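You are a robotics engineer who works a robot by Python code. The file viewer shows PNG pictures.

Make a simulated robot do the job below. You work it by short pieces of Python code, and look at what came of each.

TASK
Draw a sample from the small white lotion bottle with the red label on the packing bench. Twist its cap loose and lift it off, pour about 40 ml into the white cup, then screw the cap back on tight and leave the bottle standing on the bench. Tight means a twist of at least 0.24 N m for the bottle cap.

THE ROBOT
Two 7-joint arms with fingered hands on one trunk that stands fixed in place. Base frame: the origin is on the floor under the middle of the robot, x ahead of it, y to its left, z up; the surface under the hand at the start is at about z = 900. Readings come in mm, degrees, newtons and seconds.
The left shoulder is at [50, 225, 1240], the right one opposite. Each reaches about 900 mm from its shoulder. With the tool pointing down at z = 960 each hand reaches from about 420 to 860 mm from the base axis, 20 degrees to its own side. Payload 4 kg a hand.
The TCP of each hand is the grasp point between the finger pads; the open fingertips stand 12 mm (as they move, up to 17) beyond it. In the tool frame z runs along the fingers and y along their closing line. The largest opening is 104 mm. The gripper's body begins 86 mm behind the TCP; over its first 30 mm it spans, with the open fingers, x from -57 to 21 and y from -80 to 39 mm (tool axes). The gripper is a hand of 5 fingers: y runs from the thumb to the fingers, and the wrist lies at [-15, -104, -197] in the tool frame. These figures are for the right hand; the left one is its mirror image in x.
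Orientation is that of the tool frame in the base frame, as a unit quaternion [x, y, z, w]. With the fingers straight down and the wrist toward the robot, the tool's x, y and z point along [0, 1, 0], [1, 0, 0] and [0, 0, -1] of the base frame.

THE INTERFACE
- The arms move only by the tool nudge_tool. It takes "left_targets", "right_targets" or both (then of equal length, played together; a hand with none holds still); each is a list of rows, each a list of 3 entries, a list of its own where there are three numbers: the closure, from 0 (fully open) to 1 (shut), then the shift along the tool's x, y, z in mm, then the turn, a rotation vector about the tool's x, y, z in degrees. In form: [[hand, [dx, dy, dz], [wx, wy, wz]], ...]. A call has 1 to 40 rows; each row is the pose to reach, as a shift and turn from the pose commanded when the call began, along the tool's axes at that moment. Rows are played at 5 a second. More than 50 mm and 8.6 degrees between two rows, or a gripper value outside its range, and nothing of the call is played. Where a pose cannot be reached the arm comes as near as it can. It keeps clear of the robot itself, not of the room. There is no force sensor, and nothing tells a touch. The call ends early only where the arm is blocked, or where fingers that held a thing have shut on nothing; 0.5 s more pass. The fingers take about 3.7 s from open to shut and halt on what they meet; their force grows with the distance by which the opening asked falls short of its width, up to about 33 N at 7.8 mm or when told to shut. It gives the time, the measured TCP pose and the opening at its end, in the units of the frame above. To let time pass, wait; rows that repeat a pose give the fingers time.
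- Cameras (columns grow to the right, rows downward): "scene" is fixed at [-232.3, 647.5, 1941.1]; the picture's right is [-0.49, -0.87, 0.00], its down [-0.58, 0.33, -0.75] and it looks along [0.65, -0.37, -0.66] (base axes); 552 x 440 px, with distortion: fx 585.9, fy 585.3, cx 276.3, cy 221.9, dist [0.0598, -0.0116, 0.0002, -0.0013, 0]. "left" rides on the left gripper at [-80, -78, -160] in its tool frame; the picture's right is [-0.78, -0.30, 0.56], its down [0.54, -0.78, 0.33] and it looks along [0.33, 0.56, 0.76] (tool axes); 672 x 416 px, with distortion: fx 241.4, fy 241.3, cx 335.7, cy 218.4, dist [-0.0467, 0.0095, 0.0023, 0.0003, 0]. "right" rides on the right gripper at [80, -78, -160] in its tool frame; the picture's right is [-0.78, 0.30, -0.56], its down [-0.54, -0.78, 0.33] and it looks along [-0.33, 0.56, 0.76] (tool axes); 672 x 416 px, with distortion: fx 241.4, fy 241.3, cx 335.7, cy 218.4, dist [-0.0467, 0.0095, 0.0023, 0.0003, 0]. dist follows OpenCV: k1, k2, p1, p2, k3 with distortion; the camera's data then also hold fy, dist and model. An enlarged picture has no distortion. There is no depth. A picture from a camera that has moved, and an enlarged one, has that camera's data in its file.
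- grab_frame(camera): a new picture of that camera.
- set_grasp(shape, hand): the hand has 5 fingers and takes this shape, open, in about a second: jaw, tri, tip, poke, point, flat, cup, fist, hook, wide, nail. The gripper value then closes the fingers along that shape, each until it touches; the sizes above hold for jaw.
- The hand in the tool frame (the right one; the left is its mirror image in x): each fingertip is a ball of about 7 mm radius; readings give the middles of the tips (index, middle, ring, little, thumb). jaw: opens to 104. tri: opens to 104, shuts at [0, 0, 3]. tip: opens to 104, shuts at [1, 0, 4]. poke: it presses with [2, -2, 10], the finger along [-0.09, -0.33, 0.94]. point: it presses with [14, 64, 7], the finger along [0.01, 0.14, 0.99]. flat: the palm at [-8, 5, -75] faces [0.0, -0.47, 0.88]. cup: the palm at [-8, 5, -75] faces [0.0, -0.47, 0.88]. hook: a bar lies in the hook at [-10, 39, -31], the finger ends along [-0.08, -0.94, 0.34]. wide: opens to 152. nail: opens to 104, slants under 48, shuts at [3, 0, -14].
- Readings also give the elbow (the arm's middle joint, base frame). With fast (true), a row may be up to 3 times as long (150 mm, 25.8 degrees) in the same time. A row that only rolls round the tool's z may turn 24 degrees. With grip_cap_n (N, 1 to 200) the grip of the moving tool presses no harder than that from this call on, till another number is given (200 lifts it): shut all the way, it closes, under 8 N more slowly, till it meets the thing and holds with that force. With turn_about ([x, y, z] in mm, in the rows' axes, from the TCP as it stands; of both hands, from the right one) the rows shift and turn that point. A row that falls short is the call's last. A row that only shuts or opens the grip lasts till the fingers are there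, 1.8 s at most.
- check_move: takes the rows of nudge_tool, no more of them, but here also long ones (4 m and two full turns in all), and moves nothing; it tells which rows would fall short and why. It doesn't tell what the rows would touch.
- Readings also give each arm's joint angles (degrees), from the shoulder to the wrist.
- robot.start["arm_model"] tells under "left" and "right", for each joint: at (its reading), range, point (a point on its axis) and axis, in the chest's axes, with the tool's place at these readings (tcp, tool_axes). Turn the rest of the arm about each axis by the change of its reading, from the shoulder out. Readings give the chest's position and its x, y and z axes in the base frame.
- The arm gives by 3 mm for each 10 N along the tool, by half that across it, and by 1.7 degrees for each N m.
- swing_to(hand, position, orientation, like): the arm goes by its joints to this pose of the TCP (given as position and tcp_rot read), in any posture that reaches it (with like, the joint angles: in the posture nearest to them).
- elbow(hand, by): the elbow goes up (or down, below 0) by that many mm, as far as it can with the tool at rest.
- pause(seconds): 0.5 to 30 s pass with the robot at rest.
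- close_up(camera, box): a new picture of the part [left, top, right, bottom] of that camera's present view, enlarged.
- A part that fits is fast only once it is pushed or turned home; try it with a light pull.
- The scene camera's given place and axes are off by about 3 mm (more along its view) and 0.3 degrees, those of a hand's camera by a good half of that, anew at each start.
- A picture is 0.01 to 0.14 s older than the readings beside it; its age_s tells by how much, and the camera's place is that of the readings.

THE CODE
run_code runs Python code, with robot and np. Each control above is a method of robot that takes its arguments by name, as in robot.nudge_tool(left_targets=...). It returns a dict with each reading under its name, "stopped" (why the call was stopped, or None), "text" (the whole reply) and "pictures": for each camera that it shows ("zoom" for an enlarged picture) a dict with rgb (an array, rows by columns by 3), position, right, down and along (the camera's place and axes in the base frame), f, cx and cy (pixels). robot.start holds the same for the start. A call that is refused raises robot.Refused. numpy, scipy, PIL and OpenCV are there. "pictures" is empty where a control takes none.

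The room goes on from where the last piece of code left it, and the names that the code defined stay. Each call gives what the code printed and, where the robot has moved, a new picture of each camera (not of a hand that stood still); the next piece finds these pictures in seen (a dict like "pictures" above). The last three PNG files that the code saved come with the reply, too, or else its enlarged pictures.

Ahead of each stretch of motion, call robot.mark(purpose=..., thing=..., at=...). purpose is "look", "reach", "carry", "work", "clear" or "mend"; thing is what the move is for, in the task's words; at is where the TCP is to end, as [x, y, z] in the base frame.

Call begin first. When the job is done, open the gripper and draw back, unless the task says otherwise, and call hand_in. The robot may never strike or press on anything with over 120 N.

Request:
begin()

```text
The code runs in /workdir/runs/start0.
t: 0.0
left_position: [423.4, 468.5, 1186.4]
left_tcp_rot: [0.578, 0.816, -0.001, 0.001]
left_finger_gap: 103.6
left_shape: jaw
left_fingertips: [[-5.4, 58.2, 2.3], [10.4, 59.3, 3.3], [27.3, 60.2, 0.1], [43.1, 56.7, -18.6], [0.3, -59.4, 2.7]]
left_joint angles: [1.8, 83.4, 30.0, 119.3, 73.1, -94.4, 41.1]
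left_elbow: [67.8, 574.4, 1212.6]
right_position: [580.7, 0.3, 1223.4]
right_tcp_rot: [0.579, 0.815, 0.0, -0.001]
right_finger_gap: 103.7
right_shape: jaw
right_fingertips: [[6.5, 57.4, 2.8], [-11.0, 59.5, 3.9], [-28.2, 58.7, -0.4], [-43.4, 56.8, -19.1], [-0.1, -59.3, 2.3]]
right_joint angles: [102.5, 22.4, -76.6, 91.2, 73.7, -84.0, 49.8]
right_elbow: [370.6, -339.7, 1315.5]
chest position: [0.2, -0.4, 1240.1]
chest axes: [[1.0, 0.0, 0.0], [0.0, 1.0, 0.0], [0.0, 0.0, 1.0]]
at 0 s; pictures: scene, right, left
```

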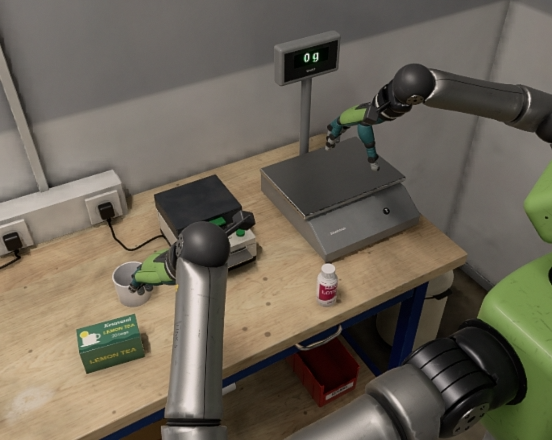

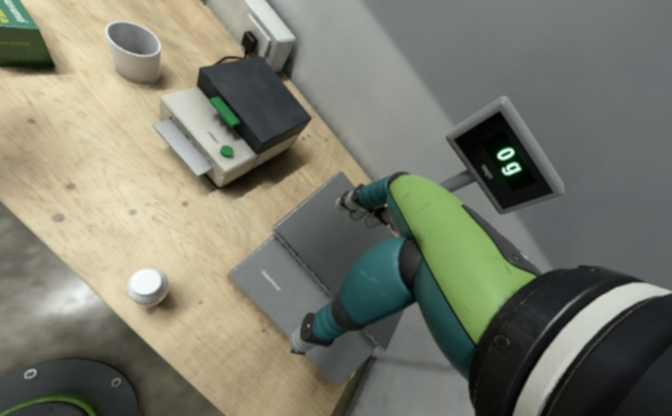

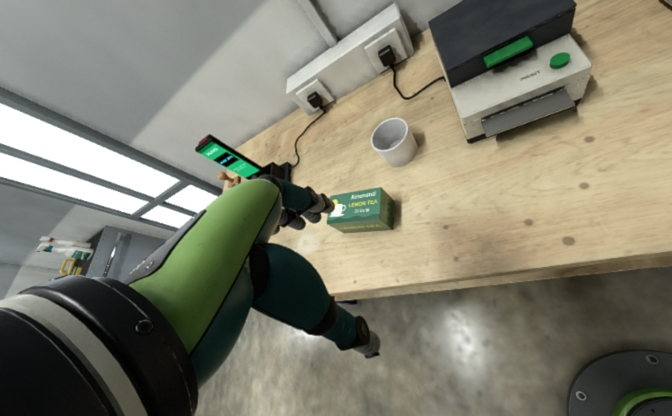

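```python
import json
print(robot.start.keys())
print(robot.start['text'])
print(json.dumps(robot.start['arm_model'],default=lambda o:o.tolist()))
for k,p in robot.start['pictures'].items():
    print(k,{a:b for a,b in p.items() if a!='rgb'})
r=robot.close_up(camera='scene',box=[290,245,370,315])
z1=r['pictures']['zoom']
print({a:b for a,b in z1.items() if a!='rgb'},z1['rgb'].shape)
r=robot.close_up(camera='right',box=[110,250,190,320])
z2=r['pictures']['zoom']
print({a:b for a,b in z2.items() if a!='rgb'},z2['rgb'].shape)
r=robot.close_up(camera='right',box=[90,10,180,95])
z3=r['pictures']['zoom']
print({a:b for a,b in z3.items() if a!='rgb'},z3['rgb'].shape)
```

```text
dict_keys(['stopped', 'text', 't', 'left_position', 'left_tcp_rot', 'left_finger_gap', 'left_shape', 'left_fingertips', 'left_joint angles', 'left_elbow', 'right_position', 'right_tcp_rot', 'right_finger_gap', 'right_shape', 'right_fingertips', 'right_joint angles', 'right_elbow', 'chest position', 'chest axes', 'pictures', 'arm_model'])
t: 0.0
left_position: [423.4, 468.5, 1186.4]
left_tcp_rot: [0.578, 0.816, -0.001, 0.001]
left_finger_gap: 103.6
left_shape: jaw
left_fingertips: [[-5.4, 58.2, 2.3], [10.4, 59.3, 3.3], [27.3, 60.2, 0.1], [43.1, 56.7, -18.6], [0.3, -59.4, 2.7]]
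left_joint angles: [1.8, 83.4, 30.0, 119.3, 73.1, -94.4, 41.1]
left_elbow: [67.8, 574.4, 1212.6]
right_position: [580.7, 0.3, 1223.4]
right_tcp_rot: [0.579, 0.815, 0.0, -0.001]
right_finger_gap: 103.7
right_shape: jaw
right_fingertips: [[6.5, 57.4, 2.8], [-11.0, 59.5, 3.9], [-28.2, 58.7, -0.4], [-43.4, 56.8, -19.1], [-0.1, -59.3, 2.3]]
right_joint angles: [102.5, 22.4, -76.6, 91.2, 73.7, -84.0, 49.8]
right_elbow: [370.6, -339.7, 1315.5]
chest position: [0.2, -0.4, 1240.1]
chest axes: [[1.0, 0.0, 0.0], [0.0, 1.0, 0.0], [0.0, 0.0, 1.0]]
{"left": {"at": [1.84, 83.45, 30.05, 119.29, 73.1, -94.42, 41.11], "range": [[-66.0, 170.0], [-23.0, 147.0], [-147.0, 147.0], [2.0, 144.0], [-164.0, 164.0], [-115.0, 115.0], [-172.0, 172.0]], "point": [[50.0, 155.0, 0.0], [50.0, 225.0, 0.0], [50.4, 329.3, -12.0], [68.3, 573.9, -29.4], [154.7, 545.7, 28.0], [320.5, 447.8, 143.2], [351.7, 458.7, 99.3]], "axis": [[0.0, -1.0, 0.0], [0.9995, 0.0, 0.032], [-0.0037, -0.9935, 0.114], [0.528, -0.0988, -0.8435], [-0.7389, 0.4362, -0.5136], [-0.2471, -0.8845, -0.3958], [-0.5681, -0.1987, 0.7986]], "slides": [false, false, false, false, false, false, false], "tcp": [424.0, 468.1, -54.0], "tool_axes": [[-0.33, 0.944, 0.0001], [0.944, 0.33, 0.0], [0.0, 0.0001, -1.0]]}, "right": {"at": [102.46, 22.45, -76.57, 91.19, 73.66, -83.96, 49.8], "range": [[-66.0, 170.0], [-23.0, 147.0], [-147.0, 147.0], [2.0, 144.0], [-164.0, 164.0], [-115.0, 115.0], [-172.0, 172.0]], "point": [[50.0, -155.0, 0.0], [50.0, -225.0, 0.0], [144.8, -265.1, 20.9], [372.1, -340.7, 75.9], [421.3, -252.2, 112.0], [487.2, -48.7, 179.9], [518.5, -37.8, 136.0]], "axis": [[0.0, -1.0, 0.0], [0.2157, 0.0, -0.9765], [0.9025, -0.3818, 0.1993], [-0.2964, -0.2147, 0.9306], [0.2937, 0.9067, 0.3027], [0.7887, -0.4088, 0.4592], [0.568, 0.1987, -0.7987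]], "slides": [false, false, false, false, false, false, false], "tcp": [580.8, 0.0, -17.3], "tool_axes": [[-0.3294, 0.9442, 0.0006], [0.9442, 0.3294, -0.0001], [-0.0003, 0.0006, -1.0]]}}
scene {'position': array([-232.3,  647.5, 1941.1]), 'right': array([-0.4925, -0.8703,  0.    ]), 'down': array([-0.5755,  0.3257, -0.7502]), 'along': array([ 0.6529, -0.3695, -0.6613]), 'f': 585.9, 'cx': 276.3, 'cy': 221.9, 'fy': 585.3, 'dist': array([ 0.0598, -0.0116,  0.0002, -0.0013,  0.    ]), 'model': 'radial', 'age_s': 0.098}
right {'position': array([ 480.9,   49.8, 1382.9]), 'right': array([ 0.5354, -0.6346,  0.5573]), 'down': array([-0.5564, -0.7615, -0.3325]), 'along': array([ 0.6354, -0.1319, -0.7609]), 'f': 241.4, 'cx': 335.7, 'cy': 218.4, 'fy': 241.3, 'dist': array([-0.0467,  0.0095,  0.0023,  0.0003,  0.    ]), 'model': 'radial', 'age_s': 0.023}
left {'position': array([ 375.7,  365.8, 1346.9]), 'right': array([-0.0234, -0.8301, -0.5572]), 'down': array([-0.9094,  0.2492, -0.333 ]), 'along': array([ 0.4152,  0.499 , -0.7607]), 'f': 241.4, 'cx': 335.7, 'cy': 218.4, 'fy': 241.3, 'dist': array([-0.0467,  0.0095,  0.0023,  0.0003,  0.    ]), 'model': 'radial', 'age_s': 0.031}
{'position': array([-232.3,  647.5, 1941.1]), 'right': array([-0.4925, -0.8703,  0.    ]), 'down': array([-0.5755,  0.3257, -0.7502]), 'along': array([ 0.6529, -0.3695, -0.6613]), 'f': 3707.5, 'cx': -63.5, 'cy': -146.0, 'age_s': 0.098} (443, 552, 3)
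{'position': array([ 480.9,   49.8, 1382.9]), 'right': array([ 0.5354, -0.6346,  0.5573]), 'down': array([-0.5564, -0.7615, -0.3325]), 'along': array([ 0.6354, -0.1319, -0.7609]), 'f': 1371.8, 'cx': 1424.9, 'cy': -181.7, 'age_s': 0.023} (416, 672, 3)
{'position': array([ 480.9,   49.8, 1382.9]), 'right': array([ 0.5354, -0.6346,  0.5573]), 'down': array([-0.5564, -0.7615, -0.3325]), 'along': array([ 0.6354, -0.1319, -0.7609]), 'f': 1054.6, 'cx': 1258.8, 'cy': 974.6, 'age_s': 0.023} (416, 672, 3)
at 0 s; pictures: 002_zoom.png, 003_zoom.png, 004_zoom.png
```

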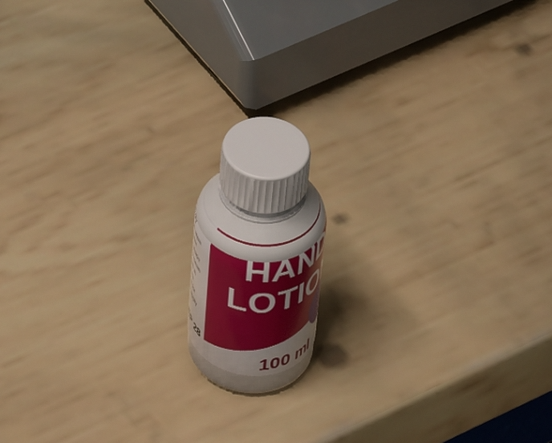

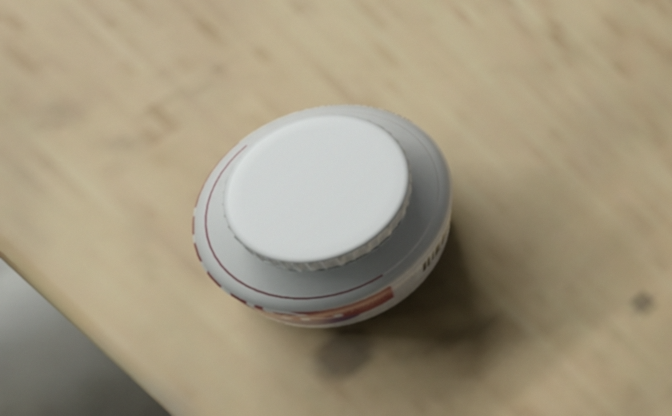

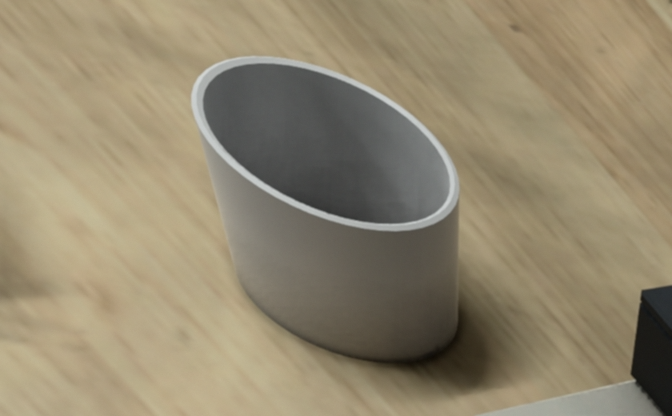

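```python
import cv2
from scipy.spatial.transform import Rotation as R
from scipy.optimize import least_squares
from PIL import Image, ImageDraw
def ray(p,u,v):
    if 'dist' in p:
        K=np.array([[p['f'],0,p['cx']],[0,p['fy'],p['cy']],[0,0,1]])
        x,y=cv2.undistortPoints(np.array([[[u,v]]],float),K,np.array(p['dist']))[0,0]
    else:
        x,y=(u-p['cx'])/p['f'],(v-p['cy'])/p['f']
    d=x*np.array(p['right'])+y*np.array(p['down'])+np.array(p['along'])
    return np.array(p['position'],float),d/np.linalg.norm(d)
def proj(p,P):
    P=np.atleast_2d(P)-p['position']
    c=np.stack([P@p['right'],P@p['down'],P@p['along']],1)
    if 'dist' in p:
        K=np.array([[p['f'],0,p['cx']],[0,p['fy'],p['cy']],[0,0,1]])
        return cv2.projectPoints(c.astype(float),np.zeros(3),np.zeros(3),K,np.array(p['dist']))[0][:,0]
    return np.stack([c[:,0]/c[:,2]*p['f']+p['cx'],c[:,1]/c[:,2]*p['f']+p['cy']],1)
def tri(*obs):
    A=np.zeros((3,3));b=np.zeros(3);rs=[]
    for p,u,v in obs:
        o,d=ray(p,u,v);M=np.eye(3)-np.outer(d,d);A+=M;b+=M@o;rs.append((o,M))
    X=np.linalg.solve(A,b)
    return X,[float(np.linalg.norm(M@(X-o))) for o,M in rs]
def atz(p,u,v,z):
    o,d=ray(p,u,v);return o+d*(z-o[2])/d[2]
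np.set_printoptions(precision=2,suppress=True,linewidth=160)
print(tri((z1,265,147),(z2,317,188)))
S0=robot.start['pictures']
z4=robot.close_up(camera='left',box=[355,105,435,175])['pictures']['zoom']
z5=robot.close_up(camera='scene',box=[90,250,180,320])['pictures']['zoom']
z6=robot.close_up(camera='scene',box=[130,160,430,400])['pictures']['zoom']
```

```text
(array([ 497.12,  101.38, 1007.49]), [1.3031042801038788, 1.3031042801040562])
at 0 s; pictures: 005_zoom.png, 006_zoom.png, 007_zoom.png
```

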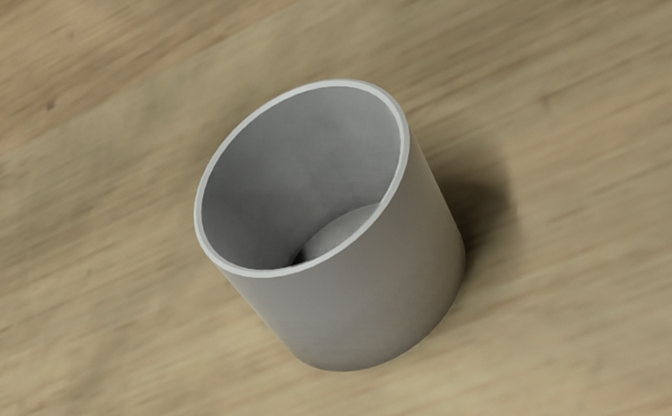

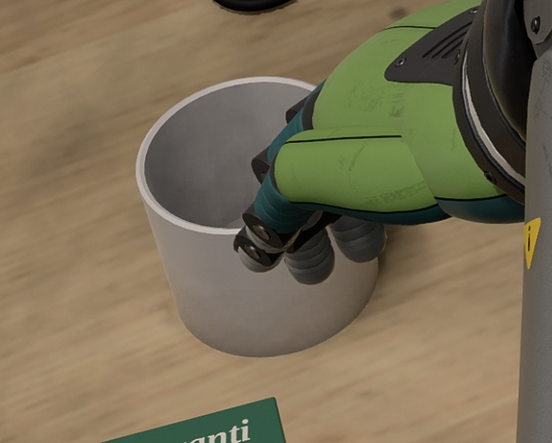

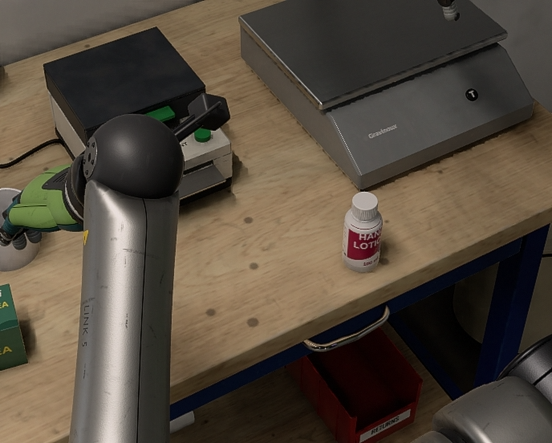

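```python
def circ_fit(obs,x0,fixz=None):
    def res(x):
        z=x[2] if fixz is None else fixz
        out=[]
        for p,pts in obs:
            for u,v in pts:
                P=atz(p,u,v,z);out.append(np.hypot(P[0]-x[0],P[1]-x[1])-x[3])
        return out
    s=least_squares(res,x0);return s.x,np.round(s.fun,1)
rimL=[(194,215),(215,153),(260,108),(335,79),(385,92),(410,140),(390,200),(340,250),(255,278),(210,256)]
rimR=[(191,100),(205,68),(255,56),(340,74),(420,120),(460,190),(440,222),(385,231),(300,210),(225,160)]
rimS=[(136,172),(150,130),(200,90),(260,76),(315,84),(150,210),(200,233)]
print(circ_fit([(z4,rimL),(z3,rimR),(z5,rimS)],[650,480,980,40]))
print(circ_fit([(z4,rimL),(z3,rimR)],[650,480,980,40]))
baseL=[(300,360),(340,372),(400,355),(445,315),(466,265)]
baseR=[(240,285),(280,328),(330,353),(390,362),(440,348),(458,325)]
baseS=[(190,330),(220,350),(260,357),(320,343),(365,305)]
print(circ_fit([(z4,baseL),(z3,baseR),(z5,baseS)],[650,480,900,40]))
capS=[(220,148),(235,124),(265,116),(295,124),(310,147),(295,170),(265,178),(235,170)]
capR=[(224,200),(250,145),(330,114),(390,135),(409,180),(380,232),(305,262),(245,245)]
print(circ_fit([(z1,capS),(z2,capR)],[497,101,1007,15]))
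# knots on table
for a,b,c in [((252,323),(58,217),(569,240)),((223,313),(32,161),(528,237)),((254,266),(132,212),(583,163))]:
    print(tri((z6,*a),(S0['right'],*b),(S0['left'],*c)))
bS=[(195,363),(210,382),(250,394),(285,387),(308,365)]
for z in (895,900,905): print(circ_fit([(z1,bS)],[497,101,z,22],z))
```

```text
(array([734.86, 479.07, 968.62,  40.45]), array([-1.1,  0.1,  0.7,  1.5,  1.1,  1. , -0.1, -1.2, -1.3, -2.1,  0.7,  0.8, -0.1, -1. , -0.6, -1.2, -0.6, -0.4,  0.7,  0.6,  0.8,  0.5,  0.2, -0.7, -0.9,
        1.8,  0.8]))
(array([733.08, 476.97, 971.1 ,  40.05]), array([ 0.3,  0.8,  0.6,  0.5, -0.2, -0.1, -0.6, -0.9, -0. , -0.5,  0.3,  0.4, -0.4, -1.1, -0.2, -0.5,  0.1,  0.2,  0.9,  0.5]))
(array([-6102336.37, -2492616.07,     1425.43,  6592215.38]), array([-7.3, -4.3, -2.3, -2.7, -5. ,  2.7,  3.3,  3.1,  1.9, -0.1, -1.7, 15.6,  7.5,  0.4, -5.7, -5.3]))
(array([ 497.37,  101.34, 1007.56,   15.31]), array([ 1.6,  0.5,  0. , -0. , -0.7, -1.5, -0.4,  1.1, -0.1, -0.7, -1.3, -1. ,  0. ,  0.7,  1.1,  0.8]))
(array([478.31, 265.92, 900.59]), [2.4864154564870593, 0.5327063482085919, 2.883628110757815])
(array([485.11, 314.94, 951.2 ]), [13.018364360541264, 18.006192984838258, 5.561661770789311])
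(array([561.29, 219.89, 911.44]), [12.923534170222363, 9.604301858752347, 21.070671329102197])
(array([502.29,  98.25, 943.2 ,  22.29]), array([-0.3,  0.4, -0.1, -0.2,  0.1]))
(array([498.77, 100.87, 900.  ,  22.18]), array([-0.3,  0.4, -0.1, -0.2,  0.1]))
(array([495.26, 103.5 , 905.03,  22.08]), array([-0.3,  0.4, -0.1, -0.2,  0.1]))
at 0 s; pictures: none, as the robot has not moved
```

```python
sc=S0['scene']
print('edge',[atz(sc,u,v,900) for u,v in [(467,254),(350,305),(230,363),(100,425)]])
print('edgeL',[atz(S0['left'],u,v,900) for u,v in [(340,290),(500,272),(660,252)]])
print('tea base',[atz(sc,u,v,900) for u,v in [(86,373),(144,357)]])
print('tea top',tri((sc,135,314),(S0['left'],382,187)),tri((sc,141,333),(S0['left'],381,214)),tri((sc,79,350),(S0['left'],327,222)))
print('printer',[atz(S0['left'],u,v,900) for u,v in [(467,143),(577,108)]],[atz(S0['right'],u,v,900) for u,v in [(220,188),(295,145)]])
print('printer top',tri((sc,154,194),(S0['left'],429,22),(S0['right'],200,68)),tri((sc,215,174),(S0['right'],310,117)),tri((sc,241,206),(S0['right'],257,151),(S0['left'],576,5)),tri((S0['right'],160,96),(S0['left'],460,116)),tri((S0['right'],200,68),(S0['left'],446,72)))
print('scale',[atz(sc,u,v,900) for u,v in [(326,263),(419,224),(262,190)]])
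print('scale top',tri((sc,305,218),(S0['right'],274,229)),tri((sc,261,170),(S0['right'],341,171)))
zb=robot.close_up(camera='scene',box=[300,258,356,312])['pictures']['zoom']
print(zb['f'])
def circle(c,r,ax=(0,0,1),n=72):
    ax=np.array(ax,float);ax/=np.linalg.norm(ax)
    a=np.cross(ax,[1,0,0.01]);a/=np.linalg.norm(a);b=np.cross(ax,a)
    t=np.linspace(0,2*np.pi,n+1)[:,None]
    return np.array(c)+r*(np.cos(t)*a+np.sin(t)*b)
def overlay(p,curves,name,s=2,dots=True):
    im=Image.fromarray(np.array(p['rgb']).astype(np.uint8));im=im.resize((im.width*s,im.height*s),Image.BICUBIC);d=ImageDraw.Draw(im)
    cols=['lime','cyan','yellow','red','magenta','orange','blue']
    for i,c in enumerate(curves):
        uv=(proj(p,c)+0.5)*s-0.5
        for u,v in uv: d.ellipse([u-1,v-1,u+1,v+1],fill=cols[i%7])
    im.save(name)
B=np.array([498.2,101.8])
overlay(zb,[circle([*B,z],r,n=36) for z,r in [(901,22),(975,22.5),(990,15),(1007,14.5)]],'ov.png')
```

```text
edge [array([ 452.71, -291.86,  900.  ]), array([458.71,  60.69, 900.  ]), array([452.5 , 371.72, 900.  ]), array([450.11, 648.01, 900.  ])]
edgeL [array([449.9, 652.7, 900. ]), array([446.51, 357.91, 900.  ]), array([446.29, 185.81, 900.  ])]
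tea base [array([578.32, 639.18, 900.  ]), array([556.51, 522.9 , 900.  ])]
tea top (array([623.34, 509.24, 962.04]), [0.39484820390972414, 0.39484820390952274]) (array([565.31, 515.85, 966.42]), [0.33339745678396066, 0.33339745678413263]) (array([581.12, 636.33, 970.25]), [1.9715558211245645, 1.971555821124241])
printer [array([697.11, 346.98, 900.  ]), array([689.06, 180.19, 900.  ])] [array([699.17, 183.41, 900.  ]), array([939.12, 183.98, 900.  ])]
printer top (array([ 786.1 ,  354.31, 1080.7 ]), [42.09729826813121, 18.916360238877495, 56.78187510594996]) (array([ 905.04,  185.08, 1030.98]), [1.5368839157848513, 1.5368839157852432]) (array([ 753.7 ,  179.28, 1026.87]), [8.658465478412264, 12.827116808703686, 5.3992156147027055]) (array([690.07, 346.96, 986.02]), [2.005185045314486, 2.005185045314438]) (array([ 759.69,  347.64, 1026.71]), [0.9078649991622261, 0.9078649991621793])
scale [array([599.98,  34.4 , 900.  ]), array([ 600.61, -261.57,  900.  ]), array([936.08,  33.31, 900.  ])]
scale top (array([682.23,  48.64, 992.41]), [0.07975753895449243, 0.07975753895426076]) (array([904.74,  52.05, 998.9 ]), [1.0777907735057395, 1.07779077350565])
4805.4
at 0 s; pictures: ov.png
```

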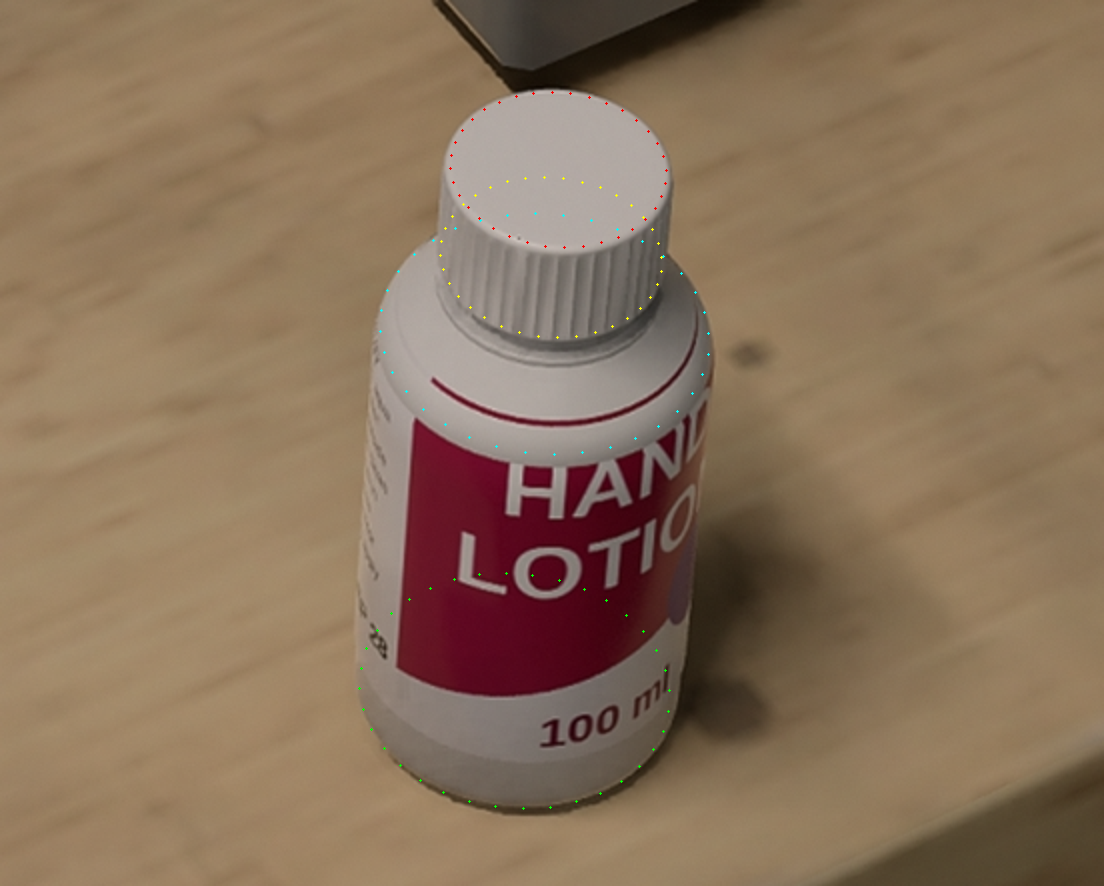

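```python
AM=robot.start['arm_model'];CH=np.array([0,0,1240.])
def fk(side,q,full=False):
    m=AM[side];Rm=np.eye(3);t=np.zeros(3);pts=[];axs=[]
    for i in range(7):
        p=np.array(m['point'][i]);a=np.array(m['axis'][i]);a=a/np.linalg.norm(a)
        pts.append(Rm@p+t+CH);axs.append(Rm@a)
        Ri=cv2.Rodrigues(a*np.radians(q[i]-m['at'][i]))[0]
        t=t+Rm@(p-Ri@p);Rm=Rm@Ri
    P=Rm@np.array(m['tcp'])+t+CH;T=Rm@np.array(m['tool_axes']).T
    return (P,T,np.array(pts),np.array(axs)) if full else (P,T)
def ik(side,P,T,q0,w=0.01,mid=0.0):
    rg=np.array(AM[side]['range']);q0=np.clip(np.array(q0,float),rg[:,0]+2.1,rg[:,1]-2.1)
    c=rg.mean(1);h=(rg[:,1]-rg[:,0])/2
    def res(q):
        p,t=fk(side,q)
        return np.r_[p-P,np.degrees(cv2.Rodrigues(t@T.T)[0].ravel())*3,w*(q-q0),mid*((q-c)/h)**3]
    s=least_squares(res,q0,bounds=(rg[:,0]+2,rg[:,1]-2),max_nfev=60)
    return s.x,np.linalg.norm(s.fun[:6])
def Rz(a): return R.from_euler('z',a,degrees=True).as_matrix()
def Ry(a): return R.from_euler('y',a,degrees=True).as_matrix()
def Rx(a): return R.from_euler('x',a,degrees=True).as_matrix()
DOWN=np.array([[0,1,0],[1,0,0],[0,0,-1.]]).T
def Tdown(yaw): return Rz(yaw)@DOWN
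def Tside(az,pitch=0):  # left hand, tool x down, tool z at azimuth az
    return Rz(az)@Ry(pitch)@np.array([[0,0,-1],[0,1,0],[1,0,0.]]).T
qR0=np.array(robot.start['right_joint angles']);qL0=np.array(robot.start['left_joint angles'])
B=np.array([497.5,101.3])
for sgn in (1,-1):
    q=qR0
    for yaw in np.arange(20,20+sgn*220,sgn*15):
        q,e=ik('right',np.r_[B,1002],Tdown(yaw),q,mid=1.0)
        pts=fk('right',q,True)[2]
        print(yaw,np.round(q),round(e,1),'elbow',np.round(pts[3]),'wrist',np.round(pts[5]))
        if e>5:break
q=qL0
for az in (-110,-90,-75,-60,-45,-30,-15,0):
    q,e=ik('left',np.r_[B,962],Tside(az),q,mid=1.0)
    pts=fk('left',q,True)[2]
    print('L',az,np.round(q),round(e,1),'elbow',np.round(pts[3]),'wrist',np.round(pts[5]))
```

```text
20 [ 85.  12. -92. 104.  49. -78.  76.] 0.0 elbow [ 395. -279. 1209.] wrist [ 405.   51. 1199.]
35 [ 87.  16. -94. 104.  54. -66.  62.] 0.0 elbow [ 392. -300. 1223.] wrist [ 421.   29. 1199.]
50 [ 88.  18. -94. 102.  63. -56.  42.] 0.0 elbow [ 389. -314. 1225.] wrist [ 442.   12. 1199.]
65 [ 83.  19. -88.  98.  73. -55.  17.] 0.0 elbow [ 385. -320. 1197.] wrist [ 467.    0. 1199.]
80 [ 78.  18. -82.  93.  84. -58.  -7.] 0.0 elbow [ 383. -314. 1175.] wrist [ 494.   -4. 1199.]
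95 [ 76.  15. -78.  86.  93. -65. -29.] 0.0 elbow [ 383. -299. 1161.] wrist [ 522.   -1. 1199.]
110 [ 76.  12. -76.  79. 101. -72. -48.] 0.0 elbow [ 387. -278. 1158.] wrist [ 547.    8. 1199.]
125 [ 77.   8. -76.  71. 107. -81. -65.] 0.0 elbow [ 392. -252. 1166.] wrist [ 570.   24. 1199.]
140 [ 80.   3. -79.  62. 113. -89. -81.] 0.0 elbow [ 395. -223. 1180.] wrist [ 587.   46. 1199.]
155 [ 82.  -2. -83.  54. 117. -96. -97.] 0.0 elbow [ 396. -191. 1197.] wrist [ 598.   71. 1199.]
170 [  85.   -8.  -88.   46.  119. -104. -112.] 0.0 elbow [ 393. -157. 1211.] wrist [ 603.   98. 1199.]
185 [  87.  -13.  -93.   40.  118. -110. -128.] 0.0 elbow [ 386. -125. 1221.] wrist [ 600.  125. 1199.]
200 [  91.  -18. -105.   36.  124. -113. -144.] 0.0 elbow [ 377.  -98. 1240.] wrist [ 590.  151. 1199.]
215 [  95.  -21. -114.   37.  126. -113. -159.] 1.4 elbow [ 370.  -82. 1258.] wrist [ 573.  172. 1200.]
230 [  96.  -21. -114.   42.  119. -113. -170.] 3.4 elbow [ 369.  -82. 1265.] wrist [ 550.  187. 1201.]
20 [ 85.  12. -92. 104.  49. -78.  76.] 0.0 elbow [ 395. -279. 1209.] wrist [ 405.   51. 1199.]
5 [ 89.   8. -95. 102.  50. -85.  93.] 0.0 elbow [ 399. -252. 1230.] wrist [ 395.   77. 1199.]
-10 [  93.    3. -100.   98.   56.  -91.  108.] 0.0 elbow [ 400. -221. 1257.] wrist [ 392.  105. 1199.]
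-25 [  97.   -3. -104.   93.   65.  -95.  121.] 0.0 elbow [ 397. -189. 1279.] wrist [ 396.  132. 1199.]
-40 [ 100.   -8. -107.   86.   74.  -98.  133.] 0.0 elbow [ 390. -160. 1293.] wrist [ 408.  157. 1199.]
-55 [ 101.  -12. -109.   78.   83. -101.  142.] 0.0 elbow [ 384. -134. 1299.] wrist [ 425.  178. 1199.]
-70 [ 101.  -15. -111.   70.   91. -104.  151.] 0.0 elbow [ 377. -114. 1297.] wrist [ 448.  194. 1199.]
-85 [ 100.  -18. -113.   62.   99. -108.  160.] 0.0 elbow [ 373.  -97. 1291.] wrist [ 473.  204. 1199.]
-100 [  99.  -21. -114.   53.  106. -111.  169.] 0.0 elbow [ 369.  -85. 1281.] wrist [ 501.  207. 1199.]
-115 [ 100.  -21. -120.   47.  120. -109.  170.] 20.8 elbow [ 367.  -83. 1288.] wrist [ 540.  186. 1204.]
L -110 [ 12.  15.  -1.  88. 103. -73.  10.] 0.0 elbow [138. 317. 913.] wrist [467. 322. 947.]
L -90 [ -1.  13.   1. 102.  94. -53.  15.] 0.0 elbow [ 66. 302. 898.] wrist [393. 298. 947.]
L -75 [ -8.  10.  -0. 111.  82. -36.  21.] 0.0 elbow [ 20. 284. 896.] wrist [346. 265. 947.]
L -60 [-14.   5.  -4. 117.  59. -21.  36.] 0.0 elbow [-17. 251. 897.] wrist [308. 220. 947.]
L -45 [-19.  -9.  -5. 119.  30. -13.  51.] 0.0 elbow [-44. 167. 907.] wrist [284. 167. 947.]
L -30 [-22. -21.  -7. 118. -53.  -7. 120.] 0.1 elbow [-55.  97. 931.] wrist [275. 110. 947.]
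L -15 [-12.  -1. -30. 113. -87. -51. 164.] 0.0 elbow [ -7. 206. 895.] wrist [280.  51. 947.]
L 0 [ -3.  -2. -40. 105. -90. -76. 166.] 0.0 elbow [ 48. 202. 890.] wrist [300.  -3. 947.]
at 0 s; pictures: none, as the robot has not moved
```

```python
from scipy.spatial.transform import Slerp
def orth(T): return R.from_matrix(T).as_matrix()
CMD={'left':[np.array([423.8,468.2,1186.1]),Tdown(19.27),0.0],'right':[np.array([580.8,0.1,1223.0]),Tdown(19.25),0.0]}
LAST=robot.start
def rows_of(side,poses):
    P0,T0,_=CMD[side]
    return [[float(g),(T0.T@(np.array(P)-P0)).tolist(),R.from_matrix(T0.T@T).as_rotvec(degrees=True).tolist()] for P,T,g in poses]
def meas(side,r=None):
    r=r or LAST
    return np.array(r[side+'_position']),R.from_quat(r[side+'_tcp_rot']).as_matrix()
def report(r,sides=('left','right')):
    print('t',r['t'],'stopped',r['stopped'])
    for s in sides:
        P,T=meas(s,r)
        print(s,P,'dP',P-CMD[s][0],'dR',R.from_matrix(T@CMD[s][1].T).as_rotvec(degrees=True),'gap',r[s+'_finger_gap'],'q',r[s+'_joint angles'])
        print('   tips',np.array(r[s+'_fingertips']).tolist())
def go(left=None,right=None,quiet=False,**kw):
    global LAST
    a={}
    if left and right:
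        n=max(len(left),len(right));left=left+[left[-1]]*(n-len(left));right=right+[right[-1]]*(n-len(right))
    if left:a['left_targets']=rows_of('left',left)
    if right:a['right_targets']=rows_of('right',right)
    r=robot.nudge_tool(**a,**kw);LAST=r
    for s,p in (('left',left),('right',right)):
        if p:CMD[s]=[np.array(p[-1][0],float),p[-1][1].copy(),p[-1][2]]
    if not quiet: report(r)
    if r['stopped'] or 'short' in r['text']: print(r['text'])
    return r
def chk(left=None,right=None):
    a={}
    if left and right:
        n=max(len(left),len(right));left=left+[left[-1]]*(n-len(left));right=right+[right[-1]]*(n-len(right))
    if left:a['left_targets']=rows_of('left',left)
    if right:a['right_targets']=rows_of('right',right)
    print(robot.check_move(**a)['text'])
def ease(n,a=0.25):
    t=np.arange(1,n+1)/n;v=1/(1-a)
    return np.where(t<a,v*t*t/(2*a),np.where(t>1-a,1-v*(1-t)**2/(2*a),v*(t-a/2)))
def path(start,P1,T1,g1,n,via=None):
    P0,T0,g0=start;rv=R.from_matrix(T1@T0.T).as_rotvec();out=[]
    for s in ease(n):
        pts=[P0]+([np.array(v,float) for v in via] if via else [])+[np.array(P1,float)]
        while len(pts)>1: pts=[a*(1-s)+b*s for a,b in zip(pts[:-1],pts[1:])]
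        out.append((pts[0],R.from_rotvec(rv*s).as_matrix()@T0,g0+(g1-g0)*s))
    return out
def steps(start,poses):
    p=[start]+list(poses)
    return max(np.linalg.norm(a[0]-b[0]) for a,b in zip(p[:-1],p[1:])),max(np.degrees(R.from_matrix(a[1].T@b[1]).magnitude()) for a,b in zip(p[:-1],p[1:]))
robot.mark(purpose='reach',thing='bottle cap',at=[497.5,101.3,1002])
r=robot.set_grasp(shape='tri',hand='right');LAST=r;print(r['text'])
TL=Tside(-80,15)
PLpre=np.r_[B,956]-70*TL[:,2]
pl=path(CMD['left'],PLpre,TL,0.0,18,via=[PLpre-120*TL[:,2]+[0,0,30]])
pr=path(CMD['right'],np.r_[B,1060],Tdown(-80),0.4,18,via=[np.r_[B,1160]])
print(steps(CMD['left'],pl),steps(CMD['right'],pr))
chk(pl,pr)
```

```text
t: 0.9
left_position: [423.4, 468.5, 1186.4]
left_tcp_rot: [0.578, 0.816, -0.001, 0.001]
left_finger_gap: 103.6
left_shape: jaw
left_fingertips: [[-5.4, 58.2, 2.3], [10.4, 59.3, 3.3], [27.3, 60.2, 0.1], [43.1, 56.7, -18.6], [0.3, -59.4, 2.7]]
left_joint angles: [1.8, 83.4, 30.0, 119.3, 73.1, -94.4, 41.1]
left_elbow: [67.8, 574.4, 1212.6]
right_position: [580.7, 0.3, 1223.4]
right_tcp_rot: [0.579, 0.815, 0.0, -0.001]
right_finger_gap: 102.2
right_shape: tri
right_fingertips: [[8.1, 58.0, 2.7], [-9.1, 59.0, 4.0], [-25.3, -7.7, -50.3], [-35.4, -8.7, -55.4], [-0.1, -59.3, 2.3]]
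right_joint angles: [102.5, 22.4, -76.6, 91.2, 73.6, -84.0, 49.8]
right_elbow: [370.6, -339.7, 1315.5]
chest position: [0.2, -0.4, 1240.1]
chest axes: [[1.0, 0.0, 0.0], [0.0, 1.0, 0.0], [0.0, 0.0, 1.0]]
(np.float64(32.27782528124069), np.float64(5.591632184650591)) (np.float64(18.60793820196306), np.float64(7.351851851851869))
every row is in reach
left fingertips at the last pose, as now bent (base frame): [[544.0, 174.0, 979.0], [544.0, 177.0, 962.0], [544.0, 185.0, 947.0], [537.0, 207.0, 937.0], [428.0, 156.0, 973.0]]
right fingertips at the last pose, as now bent (base frame): [[515.0, 46.0, 1057.0], [499.0, 42.0, 1056.0], [472.0, 105.0, 1110.0], [461.0, 104.0, 1116.0], [487.0, 159.0, 1058.0]]
at 1 s; pictures: scene
```

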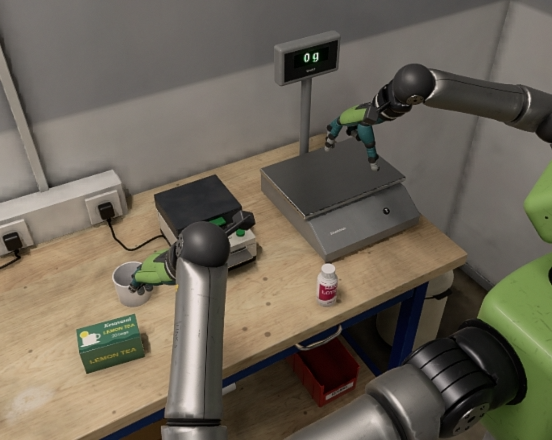

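```python
PLg=np.r_[B,954]-3*TL[:,2]
robot.mark(purpose='reach',thing='lotion bottle (left hand) and its cap (right hand)',at=PLg.tolist())
r=robot.set_grasp(shape='tri',hand='left');LAST=r
PLpre=PLg-60*TL[:,2]
pl=path(CMD['left'],PLpre,TL,0.1,18,via=[PLpre-120*TL[:,2]+[0,0,30]])
pr=path(CMD['right'],np.r_[B,1055],Tdown(-80),0.4,18,via=[np.r_[B,1160]])
r=go(pl,pr)
print(r['left_elbow'],r['right_elbow'])
```

```text
t 5.9 stopped None
left [487.3 160.8 969.5] dP [ 0.37 -0.43 -0.81] dR [-0.19  0.01 -0.11] gap 91.8 q [-6.6, 32.2, -2.4, 115.7, 79.4, -36.7, 34.8]
   tips [[-8.8, 53.9, 3.9], [8.6, 53.4, 3.6], [25.1, -7.5, -55.3], [37.6, -8.3, -60.7], [0.2, -54.3, 3.5]]
right [ 498.5  100.4 1053.8] dP [ 1.  -0.9 -1.2] dR [ 0.09  0.24 -0.02] gap 62.8 q [100.7, -15.1, -102.1, 65.1, 91.4, -115.2, 155.6]
   tips [[7.8, 37.5, 3.8], [-9.6, 37.5, 4.2], [-24.4, -6.5, -54.7], [-36.0, -8.9, -62.7], [0.3, -39.6, 2.7]]
[37.8, 409.1, 943.7] [377.4, -115.8, 1294.7]
at 6 s; pictures: scene, right, left
```

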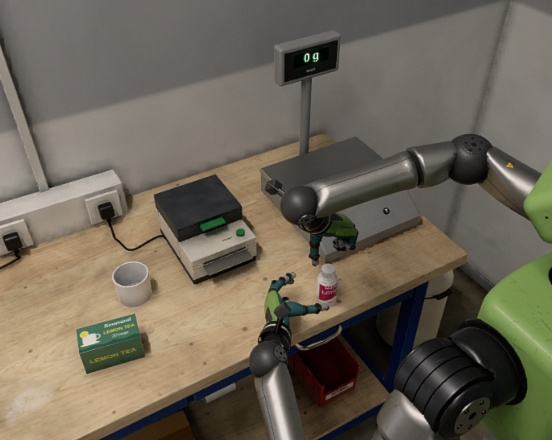

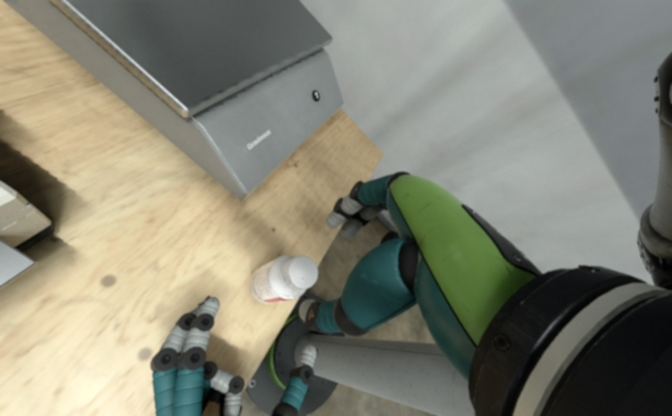

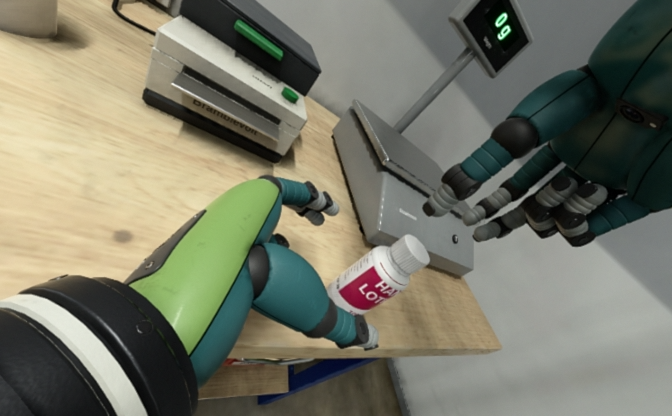

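```python
def zoom_at(cam,P,w,pic=None):
    p=pic or robot.grab_frame(camera=cam)['pictures'][cam]
    u,v=proj(p,np.array(P,float))[0];H,W=p['rgb'].shape[:2];h=w*H/W
    l=float(np.clip(u-w/2,0,W-w));t=float(np.clip(v-h/2,0,H-h))
    return robot.close_up(camera=cam,box=[l,t,l+w,t+h])['pictures']['zoom']
C=np.array([733.5,477.5])
cup0=zoom_at('scene',[*C,940],75)
a1=zoom_at('left',[*B,970],150);a2=zoom_at('right',[*B,970],100)
cur=[circle([*B,z],r,n=36) for z,r in [(901,22),(975,23),(990,15.3),(1007,15)]]
overlay(a1,cur,'a1.png');overlay(a2,cur,'a2.png')
overlay(cup0,[circle([*C,z],r,n=36) for z,r in [(970,40),(970,37),(900,37),(905,34)]],'cup0.png')
```

```text
at 6 s; pictures: a1.png, a2.png, cup0.png
```

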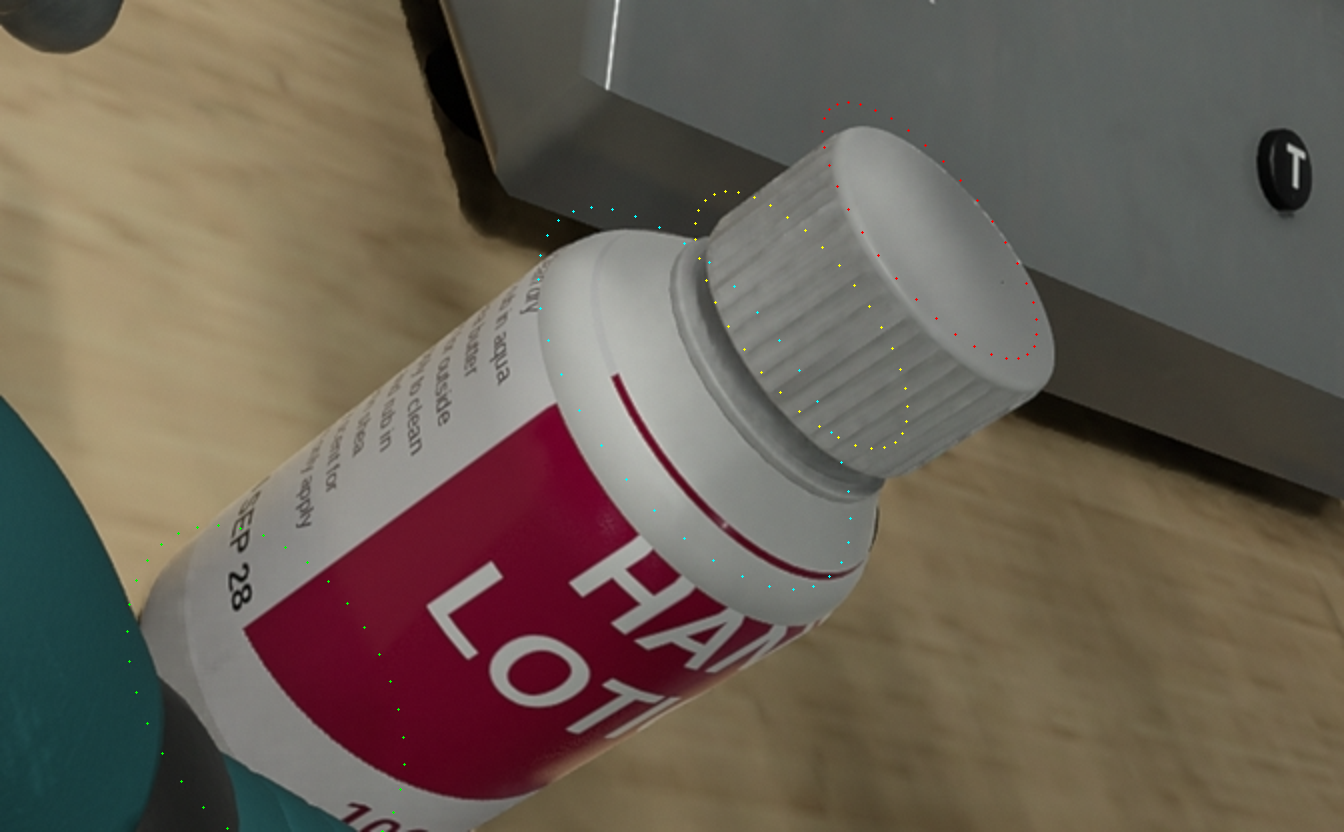

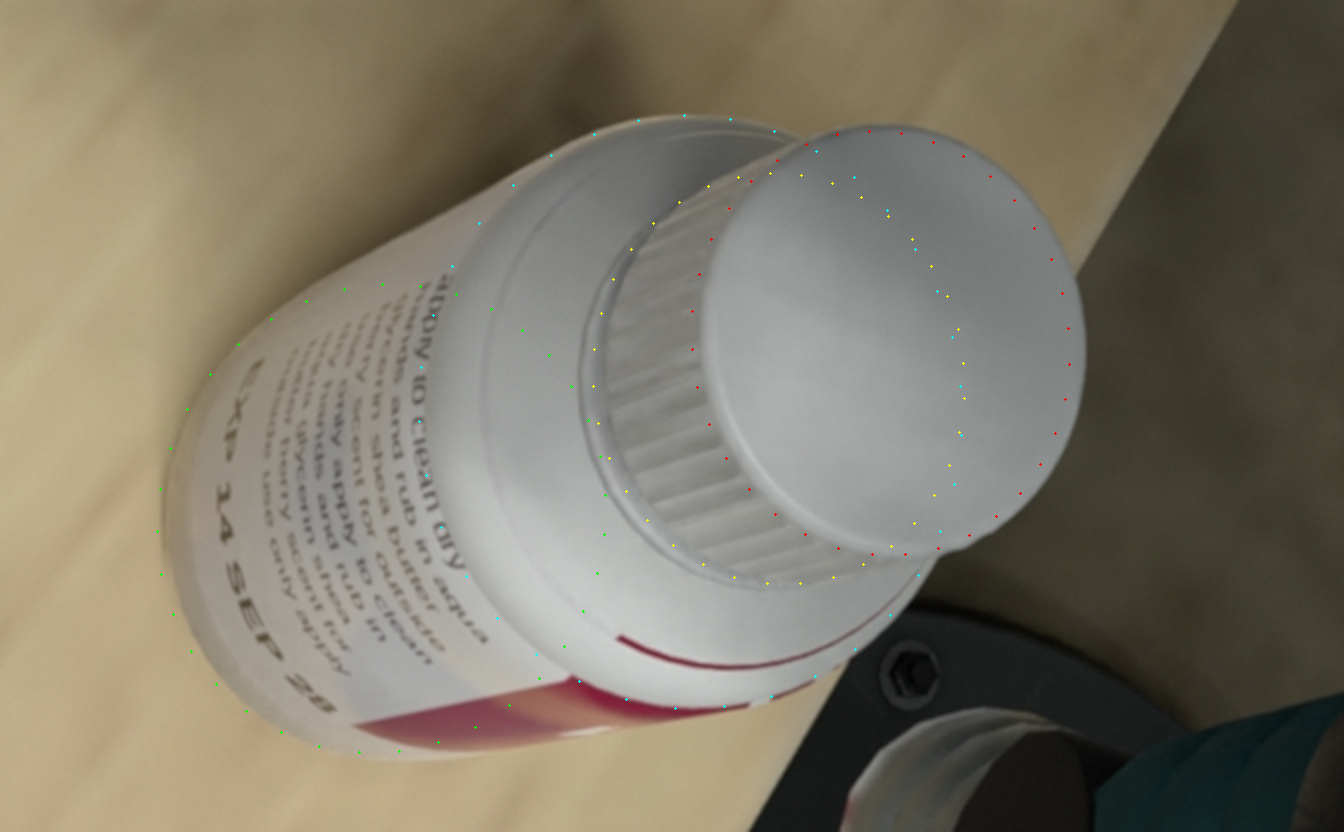

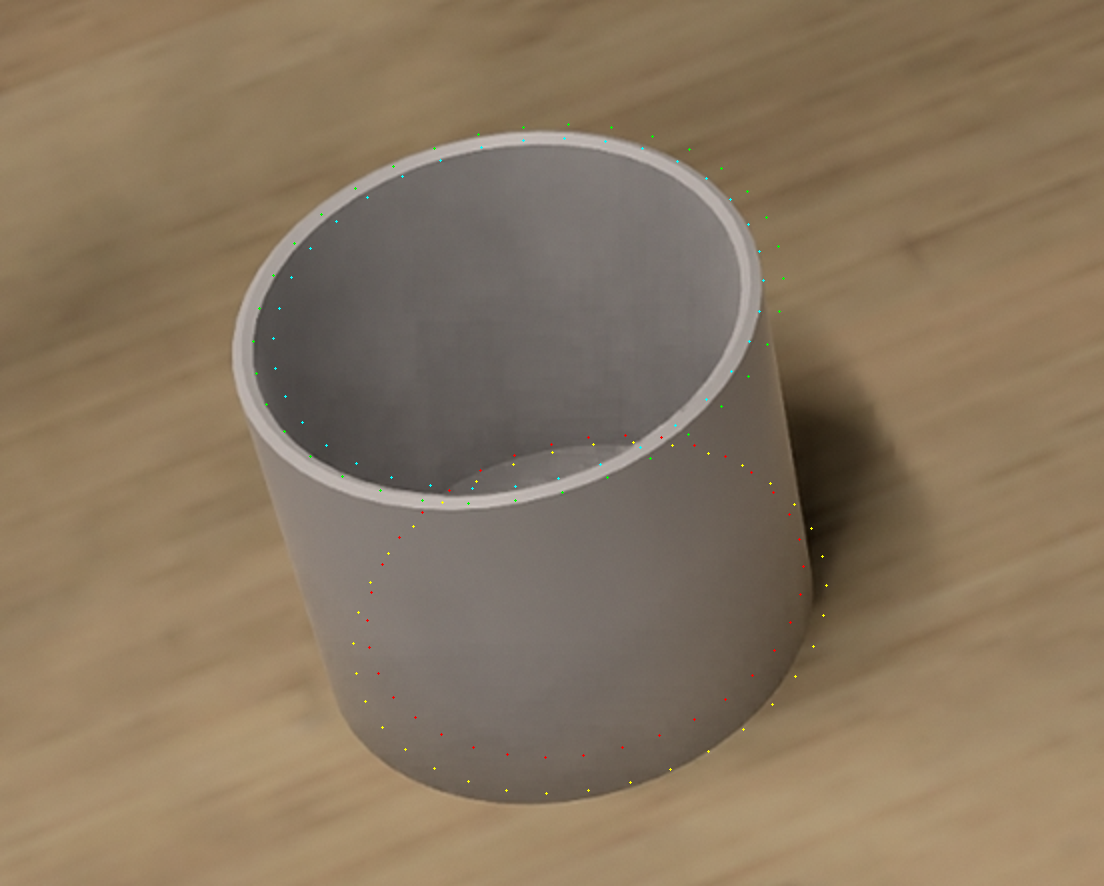

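```python
B=np.array([496.3,100.6])
PLg=np.r_[B,954]-2.5*TL[:,2]
robot.mark(purpose='reach',thing='lotion bottle',at=PLg.tolist())
pl=path(CMD['left'],PLg,TL,0.38,7)
pl+=[(PLg,TL,1.0)]
r=go(pl)
def tipsW(side,r=None):
    r=r or LAST;P,T=meas(side,r);return P+np.array(r[side+'_fingertips'])@T.T
print(tipsW('left'))
a1=zoom_at('left',[*B,970],200);a2=zoom_at('right',[*B,970],120);a3=zoom_at('scene',[*B,970],80)
cur=[circle([*B,z],r,n=36) for z,r in [(901,22),(975,23),(990,15.3),(1007,15)]]
overlay(a1,cur,'a1.png');overlay(a2,cur,'a2.png');overlay(a3,cur,'a3.png')
```

```text
t 9.3 stopped None
left [495.  102.3 953.8] dP [-0.88 -0.68 -0.85] dR [-0.16 -0.1  -0.11] gap 34.1 q [-3.5, 25.6, -9.3, 114.8, 67.2, -35.3, 39.9]
   tips [[-8.1, 26.4, 3.2], [9.0, 26.3, 3.9], [23.9, -7.1, -59.5], [36.0, -7.4, -66.0], [-0.2, -27.4, 3.2]]
right [ 498.5  100.4 1053.8] dP [ 1.  -0.9 -1.2] dR [ 0.09  0.24 -0.02] gap 62.8 q [100.7, -15.1, -102.1, 65.1, 91.4, -115.2, 155.6]
   tips [[7.8, 37.5, 3.8], [-9.6, 37.5, 4.2], [-24.4, -6.5, -54.7], [-36.0, -8.9, -62.7], [0.3, -39.6, 2.7]]
[[521.89 101.74 960.84]
 [521.17 105.37 944.13]
 [477.09 163.77 945.91]
 [475.19 172.96 935.87]
 [468.55  94.5  953.14]]
at 9 s; pictures: scene, left, a1.png, a2.png, a3.png
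```

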